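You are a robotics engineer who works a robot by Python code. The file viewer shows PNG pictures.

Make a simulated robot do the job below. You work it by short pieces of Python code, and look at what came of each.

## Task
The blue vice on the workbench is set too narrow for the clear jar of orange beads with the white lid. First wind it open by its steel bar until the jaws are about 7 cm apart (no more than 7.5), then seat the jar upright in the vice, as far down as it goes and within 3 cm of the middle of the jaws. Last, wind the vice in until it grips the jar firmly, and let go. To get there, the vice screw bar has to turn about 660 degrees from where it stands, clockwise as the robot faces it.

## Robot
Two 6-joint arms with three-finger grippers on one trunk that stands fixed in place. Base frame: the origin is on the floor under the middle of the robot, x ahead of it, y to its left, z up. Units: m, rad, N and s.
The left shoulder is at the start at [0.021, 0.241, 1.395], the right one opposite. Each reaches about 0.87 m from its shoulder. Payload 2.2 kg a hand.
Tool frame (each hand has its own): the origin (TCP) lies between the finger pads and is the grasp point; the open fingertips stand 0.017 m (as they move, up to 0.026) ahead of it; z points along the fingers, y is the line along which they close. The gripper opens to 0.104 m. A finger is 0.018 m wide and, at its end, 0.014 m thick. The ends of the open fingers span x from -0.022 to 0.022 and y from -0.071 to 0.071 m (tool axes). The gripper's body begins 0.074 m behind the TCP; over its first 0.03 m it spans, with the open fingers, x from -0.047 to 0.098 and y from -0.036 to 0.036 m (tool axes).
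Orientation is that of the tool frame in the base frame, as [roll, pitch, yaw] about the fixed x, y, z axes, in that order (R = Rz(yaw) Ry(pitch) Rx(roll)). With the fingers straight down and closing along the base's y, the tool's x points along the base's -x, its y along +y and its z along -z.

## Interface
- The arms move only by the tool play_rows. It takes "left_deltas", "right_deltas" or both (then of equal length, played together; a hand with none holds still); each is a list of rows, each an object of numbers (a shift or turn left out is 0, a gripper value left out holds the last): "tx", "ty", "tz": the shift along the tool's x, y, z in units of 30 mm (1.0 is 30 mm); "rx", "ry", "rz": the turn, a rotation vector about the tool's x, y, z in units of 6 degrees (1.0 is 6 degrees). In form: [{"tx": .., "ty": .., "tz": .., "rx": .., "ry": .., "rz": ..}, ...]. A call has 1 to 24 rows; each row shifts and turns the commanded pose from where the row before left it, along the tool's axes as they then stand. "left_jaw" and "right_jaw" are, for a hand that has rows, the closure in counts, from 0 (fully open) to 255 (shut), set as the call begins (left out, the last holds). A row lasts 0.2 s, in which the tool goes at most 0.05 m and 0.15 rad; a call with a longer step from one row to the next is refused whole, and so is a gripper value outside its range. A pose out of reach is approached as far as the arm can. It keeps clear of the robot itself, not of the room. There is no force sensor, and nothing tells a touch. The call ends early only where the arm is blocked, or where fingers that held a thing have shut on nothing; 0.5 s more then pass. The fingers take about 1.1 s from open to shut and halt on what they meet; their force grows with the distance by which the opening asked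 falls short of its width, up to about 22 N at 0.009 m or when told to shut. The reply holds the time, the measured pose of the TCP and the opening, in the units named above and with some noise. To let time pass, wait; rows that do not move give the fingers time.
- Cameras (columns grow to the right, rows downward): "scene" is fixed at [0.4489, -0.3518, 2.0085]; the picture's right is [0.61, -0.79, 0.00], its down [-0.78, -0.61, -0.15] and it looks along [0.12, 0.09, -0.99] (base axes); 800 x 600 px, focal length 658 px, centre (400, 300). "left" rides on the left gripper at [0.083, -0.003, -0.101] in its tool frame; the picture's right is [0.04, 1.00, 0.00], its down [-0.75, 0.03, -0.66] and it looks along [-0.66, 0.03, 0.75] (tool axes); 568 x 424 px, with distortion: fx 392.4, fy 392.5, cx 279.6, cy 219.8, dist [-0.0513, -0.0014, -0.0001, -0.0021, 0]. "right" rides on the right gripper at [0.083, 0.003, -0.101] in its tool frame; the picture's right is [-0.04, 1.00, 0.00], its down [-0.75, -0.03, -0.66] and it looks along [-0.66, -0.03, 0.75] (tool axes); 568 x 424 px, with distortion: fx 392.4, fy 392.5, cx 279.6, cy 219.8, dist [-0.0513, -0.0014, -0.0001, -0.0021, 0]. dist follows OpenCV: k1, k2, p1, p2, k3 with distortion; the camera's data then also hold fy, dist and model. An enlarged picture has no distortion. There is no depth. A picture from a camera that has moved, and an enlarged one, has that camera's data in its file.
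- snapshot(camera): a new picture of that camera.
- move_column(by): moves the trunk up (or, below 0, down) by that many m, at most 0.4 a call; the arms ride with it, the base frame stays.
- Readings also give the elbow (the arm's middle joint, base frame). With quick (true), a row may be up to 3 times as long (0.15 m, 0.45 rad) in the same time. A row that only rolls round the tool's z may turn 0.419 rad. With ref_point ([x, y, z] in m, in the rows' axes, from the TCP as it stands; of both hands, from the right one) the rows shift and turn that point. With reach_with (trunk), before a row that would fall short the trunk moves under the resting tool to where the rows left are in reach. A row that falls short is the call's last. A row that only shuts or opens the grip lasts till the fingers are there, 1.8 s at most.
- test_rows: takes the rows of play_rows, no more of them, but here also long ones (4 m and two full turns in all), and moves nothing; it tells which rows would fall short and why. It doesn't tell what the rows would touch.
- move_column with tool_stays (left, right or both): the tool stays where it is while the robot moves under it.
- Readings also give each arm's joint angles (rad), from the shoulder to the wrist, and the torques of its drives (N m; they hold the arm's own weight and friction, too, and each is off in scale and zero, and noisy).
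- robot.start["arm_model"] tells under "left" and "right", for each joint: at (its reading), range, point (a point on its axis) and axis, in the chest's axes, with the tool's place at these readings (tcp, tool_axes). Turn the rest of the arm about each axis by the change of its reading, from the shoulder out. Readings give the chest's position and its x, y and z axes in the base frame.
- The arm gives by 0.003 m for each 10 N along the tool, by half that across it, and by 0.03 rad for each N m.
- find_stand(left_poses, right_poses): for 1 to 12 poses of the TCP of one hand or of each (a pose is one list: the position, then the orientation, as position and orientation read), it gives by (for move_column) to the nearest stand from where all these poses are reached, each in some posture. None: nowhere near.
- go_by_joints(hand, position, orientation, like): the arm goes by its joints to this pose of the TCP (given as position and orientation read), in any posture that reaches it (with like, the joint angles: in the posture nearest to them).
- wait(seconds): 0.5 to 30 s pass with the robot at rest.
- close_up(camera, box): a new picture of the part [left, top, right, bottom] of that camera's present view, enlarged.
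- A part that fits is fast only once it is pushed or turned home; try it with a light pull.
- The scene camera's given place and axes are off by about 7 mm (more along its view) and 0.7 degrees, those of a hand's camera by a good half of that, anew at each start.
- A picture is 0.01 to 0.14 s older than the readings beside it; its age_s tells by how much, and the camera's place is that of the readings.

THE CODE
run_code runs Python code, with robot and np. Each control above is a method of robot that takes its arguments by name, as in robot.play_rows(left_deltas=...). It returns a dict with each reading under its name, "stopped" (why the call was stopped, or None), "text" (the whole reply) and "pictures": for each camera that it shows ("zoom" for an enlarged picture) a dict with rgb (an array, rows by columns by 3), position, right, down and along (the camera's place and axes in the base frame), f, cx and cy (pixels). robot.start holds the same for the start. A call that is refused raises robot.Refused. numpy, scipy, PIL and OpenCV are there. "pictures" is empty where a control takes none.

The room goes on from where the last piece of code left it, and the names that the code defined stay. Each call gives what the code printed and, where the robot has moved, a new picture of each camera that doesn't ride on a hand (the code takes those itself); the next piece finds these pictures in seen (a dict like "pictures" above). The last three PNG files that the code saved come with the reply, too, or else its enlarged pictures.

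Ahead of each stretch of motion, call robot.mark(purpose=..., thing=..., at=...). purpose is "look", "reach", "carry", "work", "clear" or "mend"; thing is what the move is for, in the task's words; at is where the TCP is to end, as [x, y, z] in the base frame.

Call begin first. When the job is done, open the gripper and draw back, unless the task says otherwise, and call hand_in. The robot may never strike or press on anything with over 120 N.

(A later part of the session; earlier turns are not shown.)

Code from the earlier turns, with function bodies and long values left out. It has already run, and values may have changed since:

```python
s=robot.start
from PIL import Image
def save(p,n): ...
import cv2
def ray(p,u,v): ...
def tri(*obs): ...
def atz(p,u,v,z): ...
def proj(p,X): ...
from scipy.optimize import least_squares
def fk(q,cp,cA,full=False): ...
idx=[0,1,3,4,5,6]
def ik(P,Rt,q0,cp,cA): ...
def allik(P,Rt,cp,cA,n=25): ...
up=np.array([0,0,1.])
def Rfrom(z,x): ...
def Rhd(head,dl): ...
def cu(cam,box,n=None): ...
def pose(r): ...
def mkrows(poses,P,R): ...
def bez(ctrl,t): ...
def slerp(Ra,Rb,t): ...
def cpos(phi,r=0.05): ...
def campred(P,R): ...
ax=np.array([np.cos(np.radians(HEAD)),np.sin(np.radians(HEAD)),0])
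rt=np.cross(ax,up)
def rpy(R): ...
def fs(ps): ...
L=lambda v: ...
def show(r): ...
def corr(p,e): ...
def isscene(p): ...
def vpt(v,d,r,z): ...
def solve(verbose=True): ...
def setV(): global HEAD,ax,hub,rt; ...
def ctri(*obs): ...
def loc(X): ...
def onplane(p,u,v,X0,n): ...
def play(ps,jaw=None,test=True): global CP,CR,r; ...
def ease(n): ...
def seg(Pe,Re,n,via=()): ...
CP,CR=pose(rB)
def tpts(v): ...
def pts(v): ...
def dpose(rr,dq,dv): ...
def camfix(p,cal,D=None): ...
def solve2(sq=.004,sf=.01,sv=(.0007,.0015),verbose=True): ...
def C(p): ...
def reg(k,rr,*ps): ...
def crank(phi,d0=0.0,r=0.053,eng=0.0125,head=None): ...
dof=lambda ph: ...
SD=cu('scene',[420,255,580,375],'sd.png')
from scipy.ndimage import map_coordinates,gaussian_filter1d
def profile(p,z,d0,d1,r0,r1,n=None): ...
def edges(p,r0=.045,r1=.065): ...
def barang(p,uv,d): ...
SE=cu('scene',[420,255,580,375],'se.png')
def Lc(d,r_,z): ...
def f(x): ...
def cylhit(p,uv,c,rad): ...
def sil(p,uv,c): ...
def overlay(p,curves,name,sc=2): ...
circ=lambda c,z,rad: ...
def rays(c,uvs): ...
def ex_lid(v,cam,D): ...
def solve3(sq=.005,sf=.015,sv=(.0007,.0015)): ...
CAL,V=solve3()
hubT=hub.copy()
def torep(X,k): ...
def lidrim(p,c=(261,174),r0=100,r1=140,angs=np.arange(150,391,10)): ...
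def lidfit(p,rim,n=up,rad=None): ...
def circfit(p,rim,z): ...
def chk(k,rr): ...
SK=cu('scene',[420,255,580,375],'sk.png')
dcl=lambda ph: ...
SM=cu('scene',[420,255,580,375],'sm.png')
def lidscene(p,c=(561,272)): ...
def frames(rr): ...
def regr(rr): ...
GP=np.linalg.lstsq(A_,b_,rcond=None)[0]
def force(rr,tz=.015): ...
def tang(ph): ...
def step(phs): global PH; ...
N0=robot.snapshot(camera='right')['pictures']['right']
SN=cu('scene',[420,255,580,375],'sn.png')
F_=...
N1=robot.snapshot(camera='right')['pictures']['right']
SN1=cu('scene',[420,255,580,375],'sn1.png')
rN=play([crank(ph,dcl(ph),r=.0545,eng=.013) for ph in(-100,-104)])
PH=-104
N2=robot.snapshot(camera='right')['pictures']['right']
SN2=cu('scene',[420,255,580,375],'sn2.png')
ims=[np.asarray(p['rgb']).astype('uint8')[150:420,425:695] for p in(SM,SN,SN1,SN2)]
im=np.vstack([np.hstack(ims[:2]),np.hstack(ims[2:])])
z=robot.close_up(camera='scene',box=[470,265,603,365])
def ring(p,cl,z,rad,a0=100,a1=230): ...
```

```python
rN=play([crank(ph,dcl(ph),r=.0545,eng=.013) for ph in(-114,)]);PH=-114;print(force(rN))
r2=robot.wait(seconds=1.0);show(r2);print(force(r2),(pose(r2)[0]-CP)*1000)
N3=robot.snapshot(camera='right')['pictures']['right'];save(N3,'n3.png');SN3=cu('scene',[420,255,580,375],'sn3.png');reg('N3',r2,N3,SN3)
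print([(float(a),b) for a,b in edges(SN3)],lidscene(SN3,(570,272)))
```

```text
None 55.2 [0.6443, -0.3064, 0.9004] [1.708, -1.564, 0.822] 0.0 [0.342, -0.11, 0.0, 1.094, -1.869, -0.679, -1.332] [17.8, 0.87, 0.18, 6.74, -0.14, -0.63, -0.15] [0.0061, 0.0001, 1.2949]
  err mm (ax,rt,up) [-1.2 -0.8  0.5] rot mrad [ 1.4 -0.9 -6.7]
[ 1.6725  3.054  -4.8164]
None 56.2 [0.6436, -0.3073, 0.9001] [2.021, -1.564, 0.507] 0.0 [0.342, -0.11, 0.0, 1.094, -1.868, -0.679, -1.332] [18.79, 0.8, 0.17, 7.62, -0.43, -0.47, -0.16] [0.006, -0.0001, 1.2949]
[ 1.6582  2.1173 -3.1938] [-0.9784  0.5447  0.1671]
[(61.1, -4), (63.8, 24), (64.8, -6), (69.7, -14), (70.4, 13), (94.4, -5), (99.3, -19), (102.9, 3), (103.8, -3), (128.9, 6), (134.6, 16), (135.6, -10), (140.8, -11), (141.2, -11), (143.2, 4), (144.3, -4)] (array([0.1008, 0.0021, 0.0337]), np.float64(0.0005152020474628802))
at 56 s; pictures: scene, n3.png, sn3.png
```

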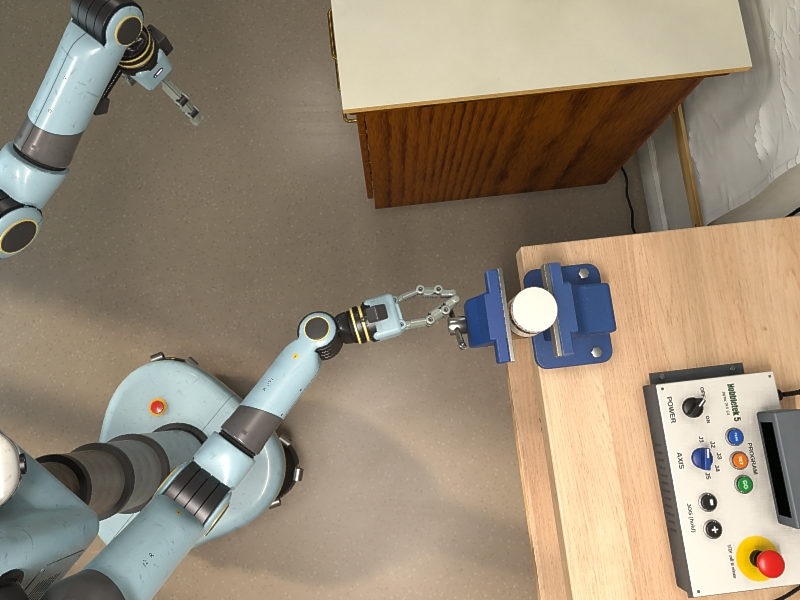

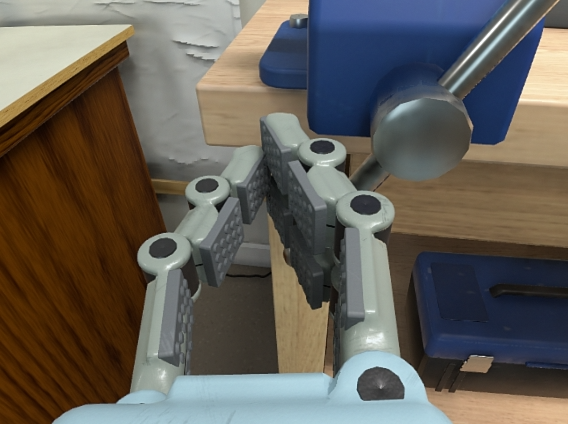

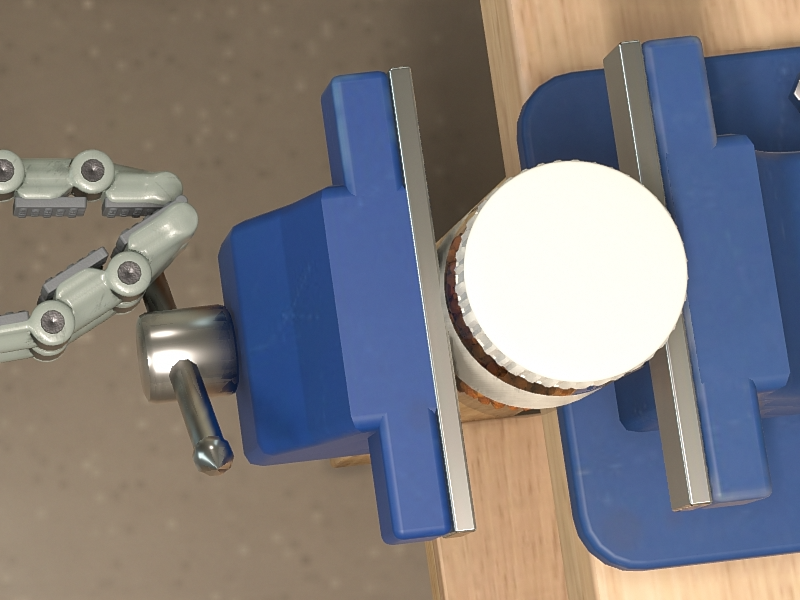

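```python
def ecc(a,b,mask,mode=cv2.MOTION_TRANSLATION):
    A=cv2.cvtColor(np.asarray(a['rgb']).astype('uint8'),cv2.COLOR_RGB2GRAY).astype('float32');B=cv2.cvtColor(np.asarray(b['rgb']).astype('uint8'),cv2.COLOR_RGB2GRAY).astype('float32')
    W=np.eye(2,3,dtype='float32');cc,W=cv2.findTransformECC(A,B,W,mode,(3,200,1e-7),mask,5);return cc,W
yy,xx=np.mgrid[:600,:800]
mj=((xx>320)&(xx<425)&(yy>60)&(yy<170)).astype('uint8');fx=((xx>600)&(xx<790)&(yy>30)&(yy<150)).astype('uint8')
seq=[('M',SM),('N',SN),('N1',SN1),('N2',SN2),('N3',SN3)]
def lidpx(p):
    g=np.asarray(p['rgb']).astype(float)[...,0];Q=[]
    for a in np.radians(np.r_[np.arange(-60,50,1.)]):
        rr=np.arange(100,125,.05);u=572+rr*np.cos(a);v=272+rr*np.sin(a);pr=gaussian_filter1d(map_coordinates(g,[v,u],order=3),12,order=1);i=np.argmin(pr);Q.append(rr[i])
    return np.array(Q)
an=np.radians(np.arange(-60,50,1.))
for (na,a),(nb,b) in zip(seq[:-1],seq[1:]):
    d=lidpx(b)-lidpx(a);sh=least_squares(lambda x:x[0]*np.cos(an)+x[1]*np.sin(an)-d,[0,0],loss='soft_l1',f_scale=.1).x
    rad=np.hypot(xx-573,yy-272);aa=np.degrees(np.arctan2(yy-272,xx-573));rib=((rad>105)&(rad<135)&(aa>95)&(aa<165)).astype('uint8')
    cc,W=ecc(a,b,rib)
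    print(na,nb,'jaw',ecc(a,b,mj)[1][:,2],'fixed',ecc(a,b,fx)[1][:,2],'lid',sh,'ribs',W[:,2],round(cc,3))
print(barang(SN3,(213,455),-.003))
z=cu('scene',[490,285,570,345],'sz.png')
```

```text
M N jaw [ 7.6565 -0.7425] fixed [ 0.0155 -0.0104] lid [1.9751 0.7436] ribs [2.1256 0.7602] 0.979
N N1 jaw [ 1.1042 -0.2589] fixed [0.0109 0.0063] lid [ 0.5486 -0.0817] ribs [ 0.5092 -0.3519] 0.983
N1 N2 jaw [0.8442 0.1087] fixed [-0.005   0.0004] lid [ 0.3968 -0.0447] ribs [-0.0448 -0.4159] 0.987
N2 N3 jaw [ 0.4378 -0.0138] fixed [-0.0012 -0.0099] lid [ 0.1906 -0.0274] ribs [-0.1572 -0.2832] 0.995
(np.float64(30.895524428518705), np.float64(0.07443176838688645), array([-0.003 ,  0.0382,  0.0639]))
at 56 s; pictures: sz.png
```

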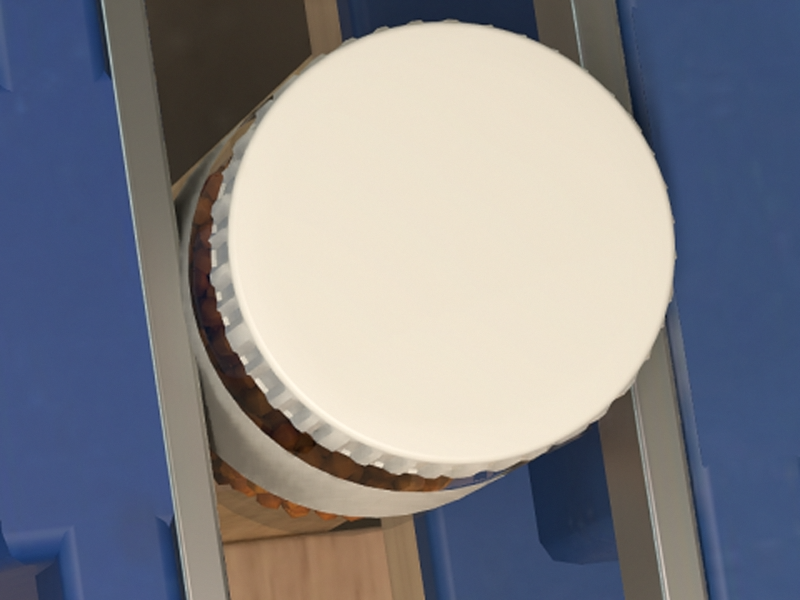

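```python
def jawpos(p,ref=SM):
    out=[]
    for r0,r1 in((-.066,-.042),(.042,.066)):
        ds,g=profile(p,V['zt'],.045,.085,r0,r1);_,g0=profile(ref,V['zt'],.045,.085,r0,r1)
        a=gaussian_filter1d(g[:,0],3,order=1);b=gaussian_filter1d(g0[:,0],3,order=1)
        def pk(a):
            i=np.argmax(a);w=a[i-6:i+7].clip(.3*a[i])-.3*a[i];return (ds[i-6:i+7]*w).sum()/w.sum()
        out.append((pk(a)-pk(b))*1000)
    return np.array(out)
def ang(p,uv,d):
    c=C(p);f=lambda x:proj(c,hubT+d*ax+cpos(x[0],V['hl']))-uv
    a0=barang(p,uv,d)[0];o=least_squares(f,[a0]);return o.x[0],o.fun.round(1)
data=[('D',SD,(168,141),0,-.0016),('E',SE,(152,198),540,-.0109),('K',SK,(152,198),540,-.0109),('M',SM,(204,470),540,-.006),('N',SN,(210,576),360,-.0036),('N1',SN1,(214,531),360,-.0033),('N2',SN2,(214,484),360,-.003),('N3',SN3,(213,455),360,-.0029)]
for n,p,uv,k,d in data:
    a,e=ang(p,uv,d);tot=a+k-210;j=jawpos(p);print(n,round(tot,1),e,j.round(3),'lag mm',round(-(j.mean()+(tot-364.5)/60),3))
Image.fromarray(cv2.resize(np.hstack([np.asarray(p['rgb']).astype('uint8')[uv[1]-24:uv[1]+24,uv[0]-24:uv[0]+24] for n,p,uv,k,d in data]),None,fx=3,fy=3)).save('kn.png')
```

```text
D 93.1 [-0.3  0.1] [4.509 4.497] lag mm 0.02
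E 655.7 [ 0.4 -0.1] [-4.809 -4.816] lag mm -0.041
K 655.7 [ 0.4 -0.1] [-4.81  -4.787] lag mm -0.055
M 364.2 [ 0.4 -0. ] [0. 0.] lag mm 0.005
N 224.9 [1.3 0.3] [2.338 2.338] lag mm -0.011
N1 203.0 [1.3 0. ] [2.685 2.677] lag mm 0.011
N2 188.3 [ 1. -0.] [2.938 2.935] lag mm -0.0
N3 180.6 [ 0.6 -0. ] [3.054 3.076] lag mm -0.0
at 56 s; pictures: kn.png
```

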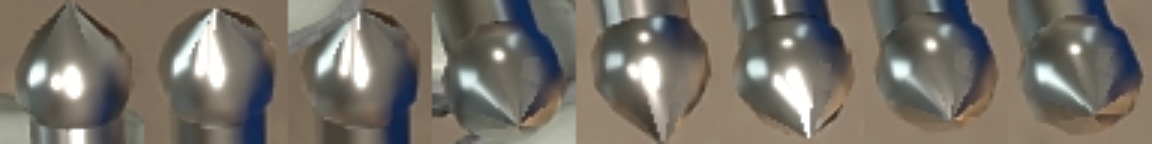

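```python
def wristF(rr):
    e=np.array(rr['right_joint torques'])[idx]-regr(rr)@GP;q=rr['right_joint angles']
    return np.array([e[3]/(.227*abs(np.sin(q[5]))),e[4]/.227]),e[5]
for i in range(4):
    PH-=11;rN=play([crank(PH,dcl(PH),r=.0545,eng=.013)]);w,t7=wristF(rN);print('  PH',PH,force(rN).round(1),w.round(1),round(t7,2))
    if np.linalg.norm(w)>11 or rN['stopped']: break
N4=robot.snapshot(camera='right')['pictures']['right'];save(N4,'n4.png');SN4=cu('scene',[420,255,580,375],'sn4.png');reg('N4',rN,N4,SN4)
def shifts(a,b):
    d=lidpx(b)-lidpx(a);sh=least_squares(lambda x:x[0]*np.cos(an)+x[1]*np.sin(an)-d,[0,0],loss='soft_l1',f_scale=.1).x
    print('jaw mm',jawpos(b),'jaw px',ecc(a,b,mj)[1][:,2],'lid',sh,'ribs',ecc(a,b,rib)[1][:,2])
shifts(SN3,SN4)
```

```text
None 56.9 [0.6405, -0.3092, 0.8922] [1.809, -1.563, 0.71] 0.0 [0.342, -0.105, 0.0, 1.066, -1.892, -0.693, -1.293] [17.82, 2.52, 0.14, 6.94, -0.21, -0.82, -0.14] [0.0059, 0.0002, 1.295]
  err mm (ax,rt,up) [-2.1 -1.2  1.4] rot mrad [ 0.6 -1.8 -7.6]
  PH -125 [ 3.7  3.8 -4.7] [ 4.1 -2.2] 0.09
None 57.6 [0.6365, -0.3126, 0.8856] [0.84, -1.567, 1.668] 0.0 [0.342, -0.099, 0.0, 1.042, -1.918, -0.71, -1.25] [14.56, 3.8, 0.24, 5.71, 0.24, -1.47, -0.16] [0.0075, 0.0019, 1.2947]
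  err mm (ax,rt,up) [-2.6 -2.5  2.7] rot mrad [ 1.2  2.5 -2.8]
  PH -136 [ 2.   7.9 -6.7] [ 7.1 -4.8] 0.07
None 58.3 [0.6338, -0.315, 0.8821] [-0.373, -1.567, 2.873] 0.0 [0.337, -0.096, 0.0, 1.04, -1.92, -0.719, -1.234] [6.02, 9.25, 0.19, 3.56, 1.12, -3.06, -0.24] [0.0069, 0.0028, 1.2933]
  err mm (ax,rt,up) [-3.  -6.9  5.7] rot mrad [5.9 3.5 1.4]
  PH -147 [  0.8  18.6 -11.2] [ 12.9 -11.7] -0.01
jaw mm [3.3241 3.3143] jaw px [ 0.8776 -0.0282] lid [ 0.4245 -0.0438] ribs [ 0.3829 -0.1108]
at 58 s; pictures: scene, n4.png, sn4.png
```

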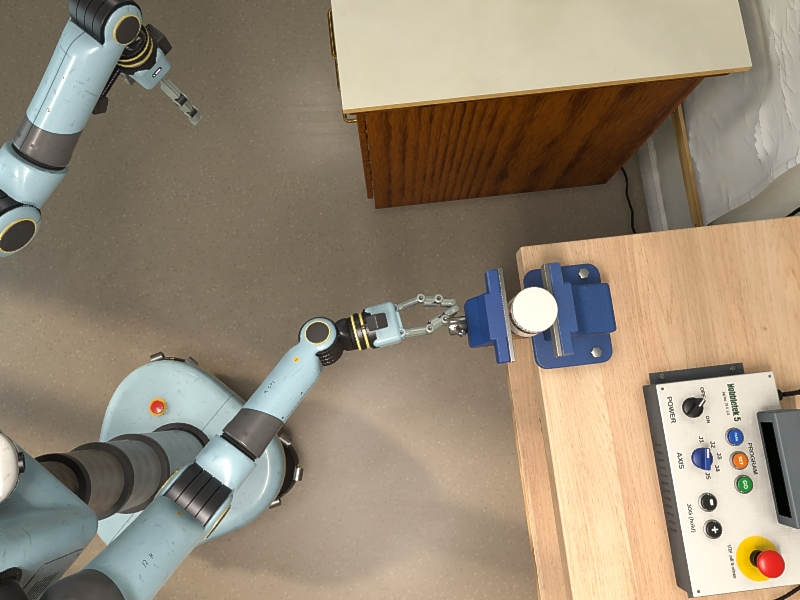

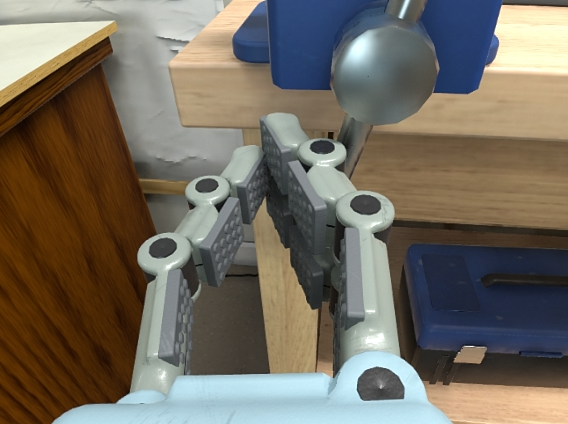

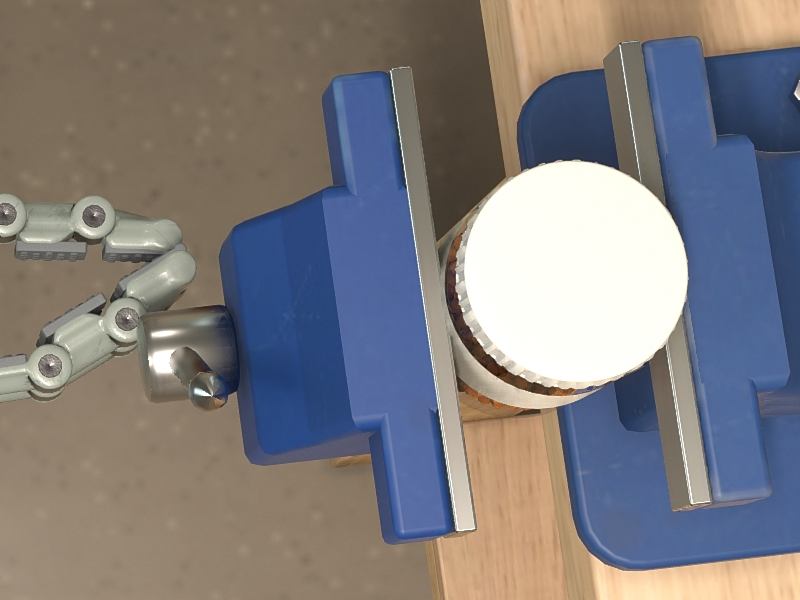

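```python
ps=[crank(-137,dcl(-140),r=.0545,eng=.009),crank(-136,dcl(-140),r=.0545,eng=-.002,head=-35),crank(-145,dcl(-140),r=.052,eng=-.016,head=-34),crank(-165,dcl(-140),r=.046,eng=-.03,head=-32)]
Pend=Lc(-.115,.05,.90)
robot.mark(purpose='clear',thing="the vice's steel bar",at=L(Pend))
print(robot.test_rows(right_deltas=mkrows(ps+[(Pend,Rhd(-28,0))],CP,CR))['text'])
rO=play(ps)
SO=cu('scene',[420,255,580,375],'so.png');O0=robot.snapshot(camera='right')['pictures']['right'];save(O0,'o0.png');reg('O',rO,SO,O0)
shifts(SN4,SO)
```

```text
every row is in reach
None 59.5 [0.5802, -0.3107, 0.8777] [2.14, -1.566, 0.449] 0.0 [0.127, -0.094, 0.0, 1.311, -1.894, -0.597, -1.3] [15.69, -0.38, 0.19, 9.01, -0.79, -0.32, -0.18] [0.0062, 0.0011, 1.2946]
  err mm (ax,rt,up) [-2.  -0.8  0. ] rot mrad [ 5.9 -2.6 -4. ]
jaw mm [3.3242 3.3148] jaw px [0.0051 0.015 ] lid [ 0.0012 -0.0026] ribs [ 0.0013 -0.0025]
at 60 s; pictures: scene, so.png, o0.png
```

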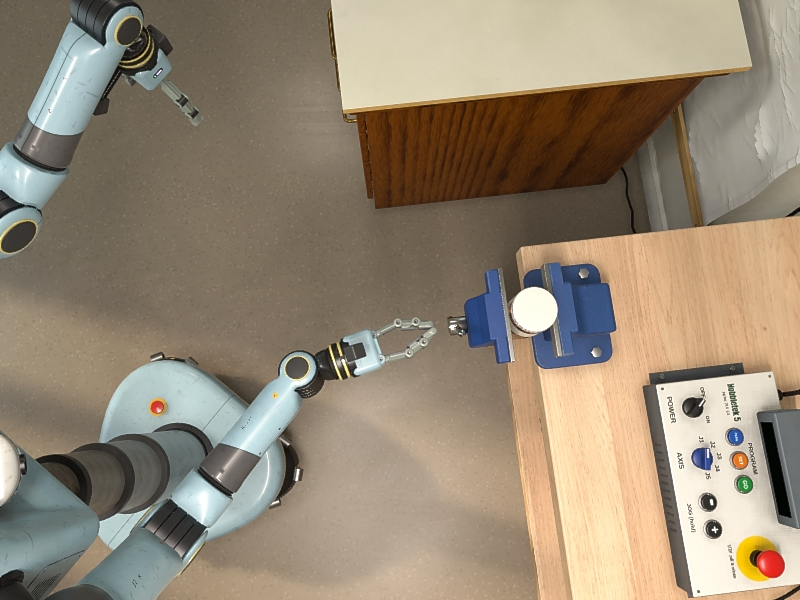

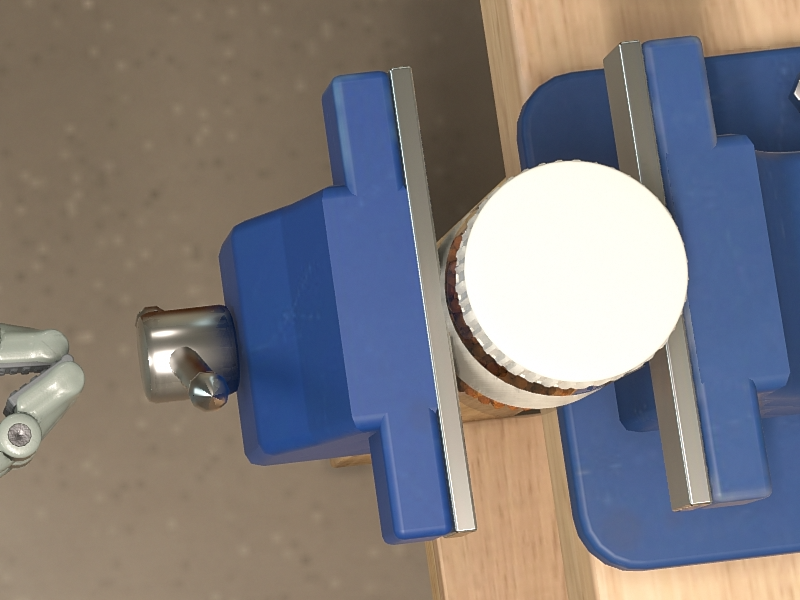

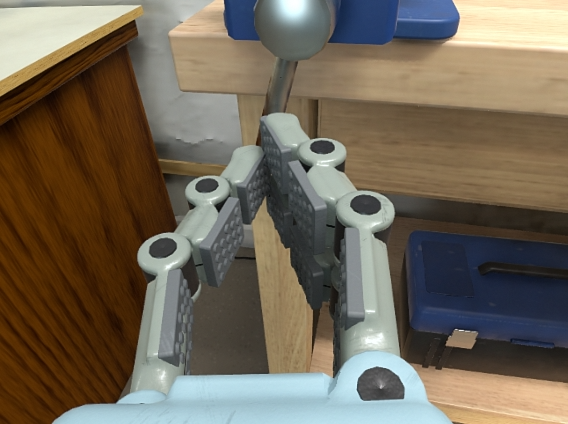

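```python
rP=play(seg(Pend,Rhd(-28,0),6),jaw=0)
SP=cu('scene',[420,255,580,375],'sp.png');reg('P',rP,SP)
shifts(SO,SP);print([(float(a),b) for a,b in edges(SP)],lidscene(SP,(572,272)))
a=np.asarray(s['pictures']['scene']['rgb']).astype(float);b=np.asarray(robot.snapshot(camera='scene')['pictures']['scene']['rgb']).astype(float)
Image.fromarray((np.abs(a-b)*2).clip(0,255).astype('uint8')).save('diff.png')
```

```text
None 61.4 [0.5047, -0.308, 0.8984] [2.211, -1.563, 0.439] 0.1034 [-0.131, -0.099, 0.0, 1.656, -1.791, -0.487, -1.436] [10.81, -1.32, 0.22, 8.68, -0.68, -0.2, -0.2] [0.0059, 0.001, 1.2946]
  err mm (ax,rt,up) [-0.3  2.1 -1.6] rot mrad [-2.9 -4.7 -6.2]
jaw mm [3.3247 3.315 ] jaw px [ 0.0046 -0.0088] lid [-0.0021 -0.0045] ribs [-0.0059 -0.0062]
[(61.3, -4), (64.1, 24), (65.1, -6), (69.9, -14), (70.7, 12), (94.3, -3), (99.3, -19), (102.9, 3), (103.8, -4), (128.9, 6), (134.6, 16), (135.6, -10), (140.8, -11), (141.2, -11), (143.2, 4), (144.3, -4)] (array([0.1009, 0.0022, 0.0337]), np.float64(0.0005198992238277869))
at 61 s; pictures: scene, sp.png, diff.png
```

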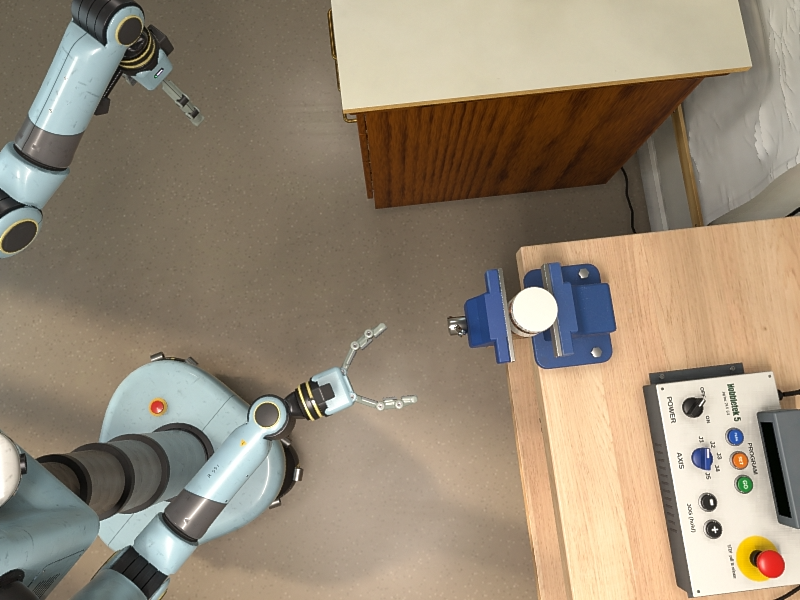

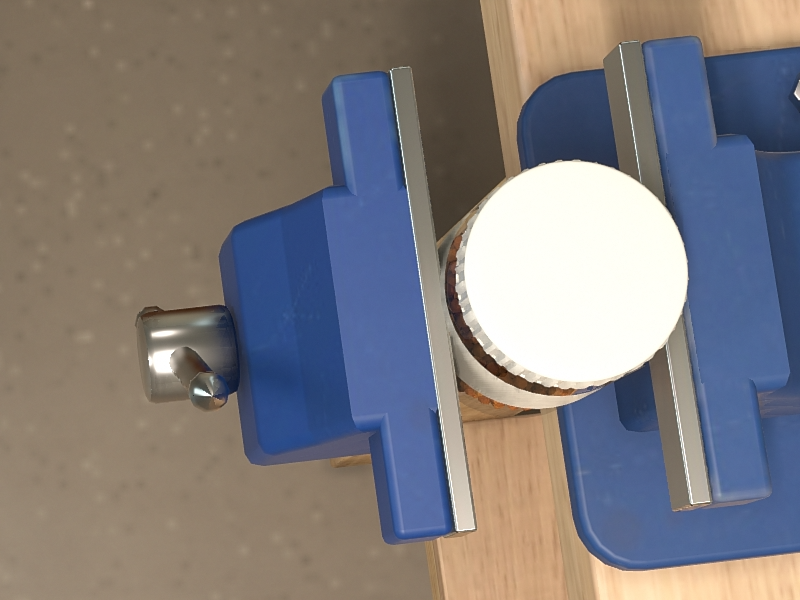

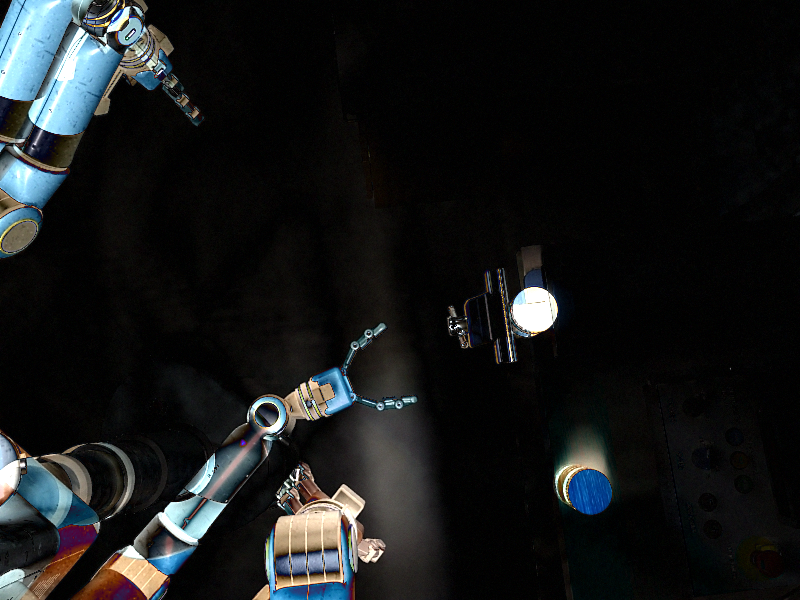

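Request:
hand_in()

```text
Handed in.
```

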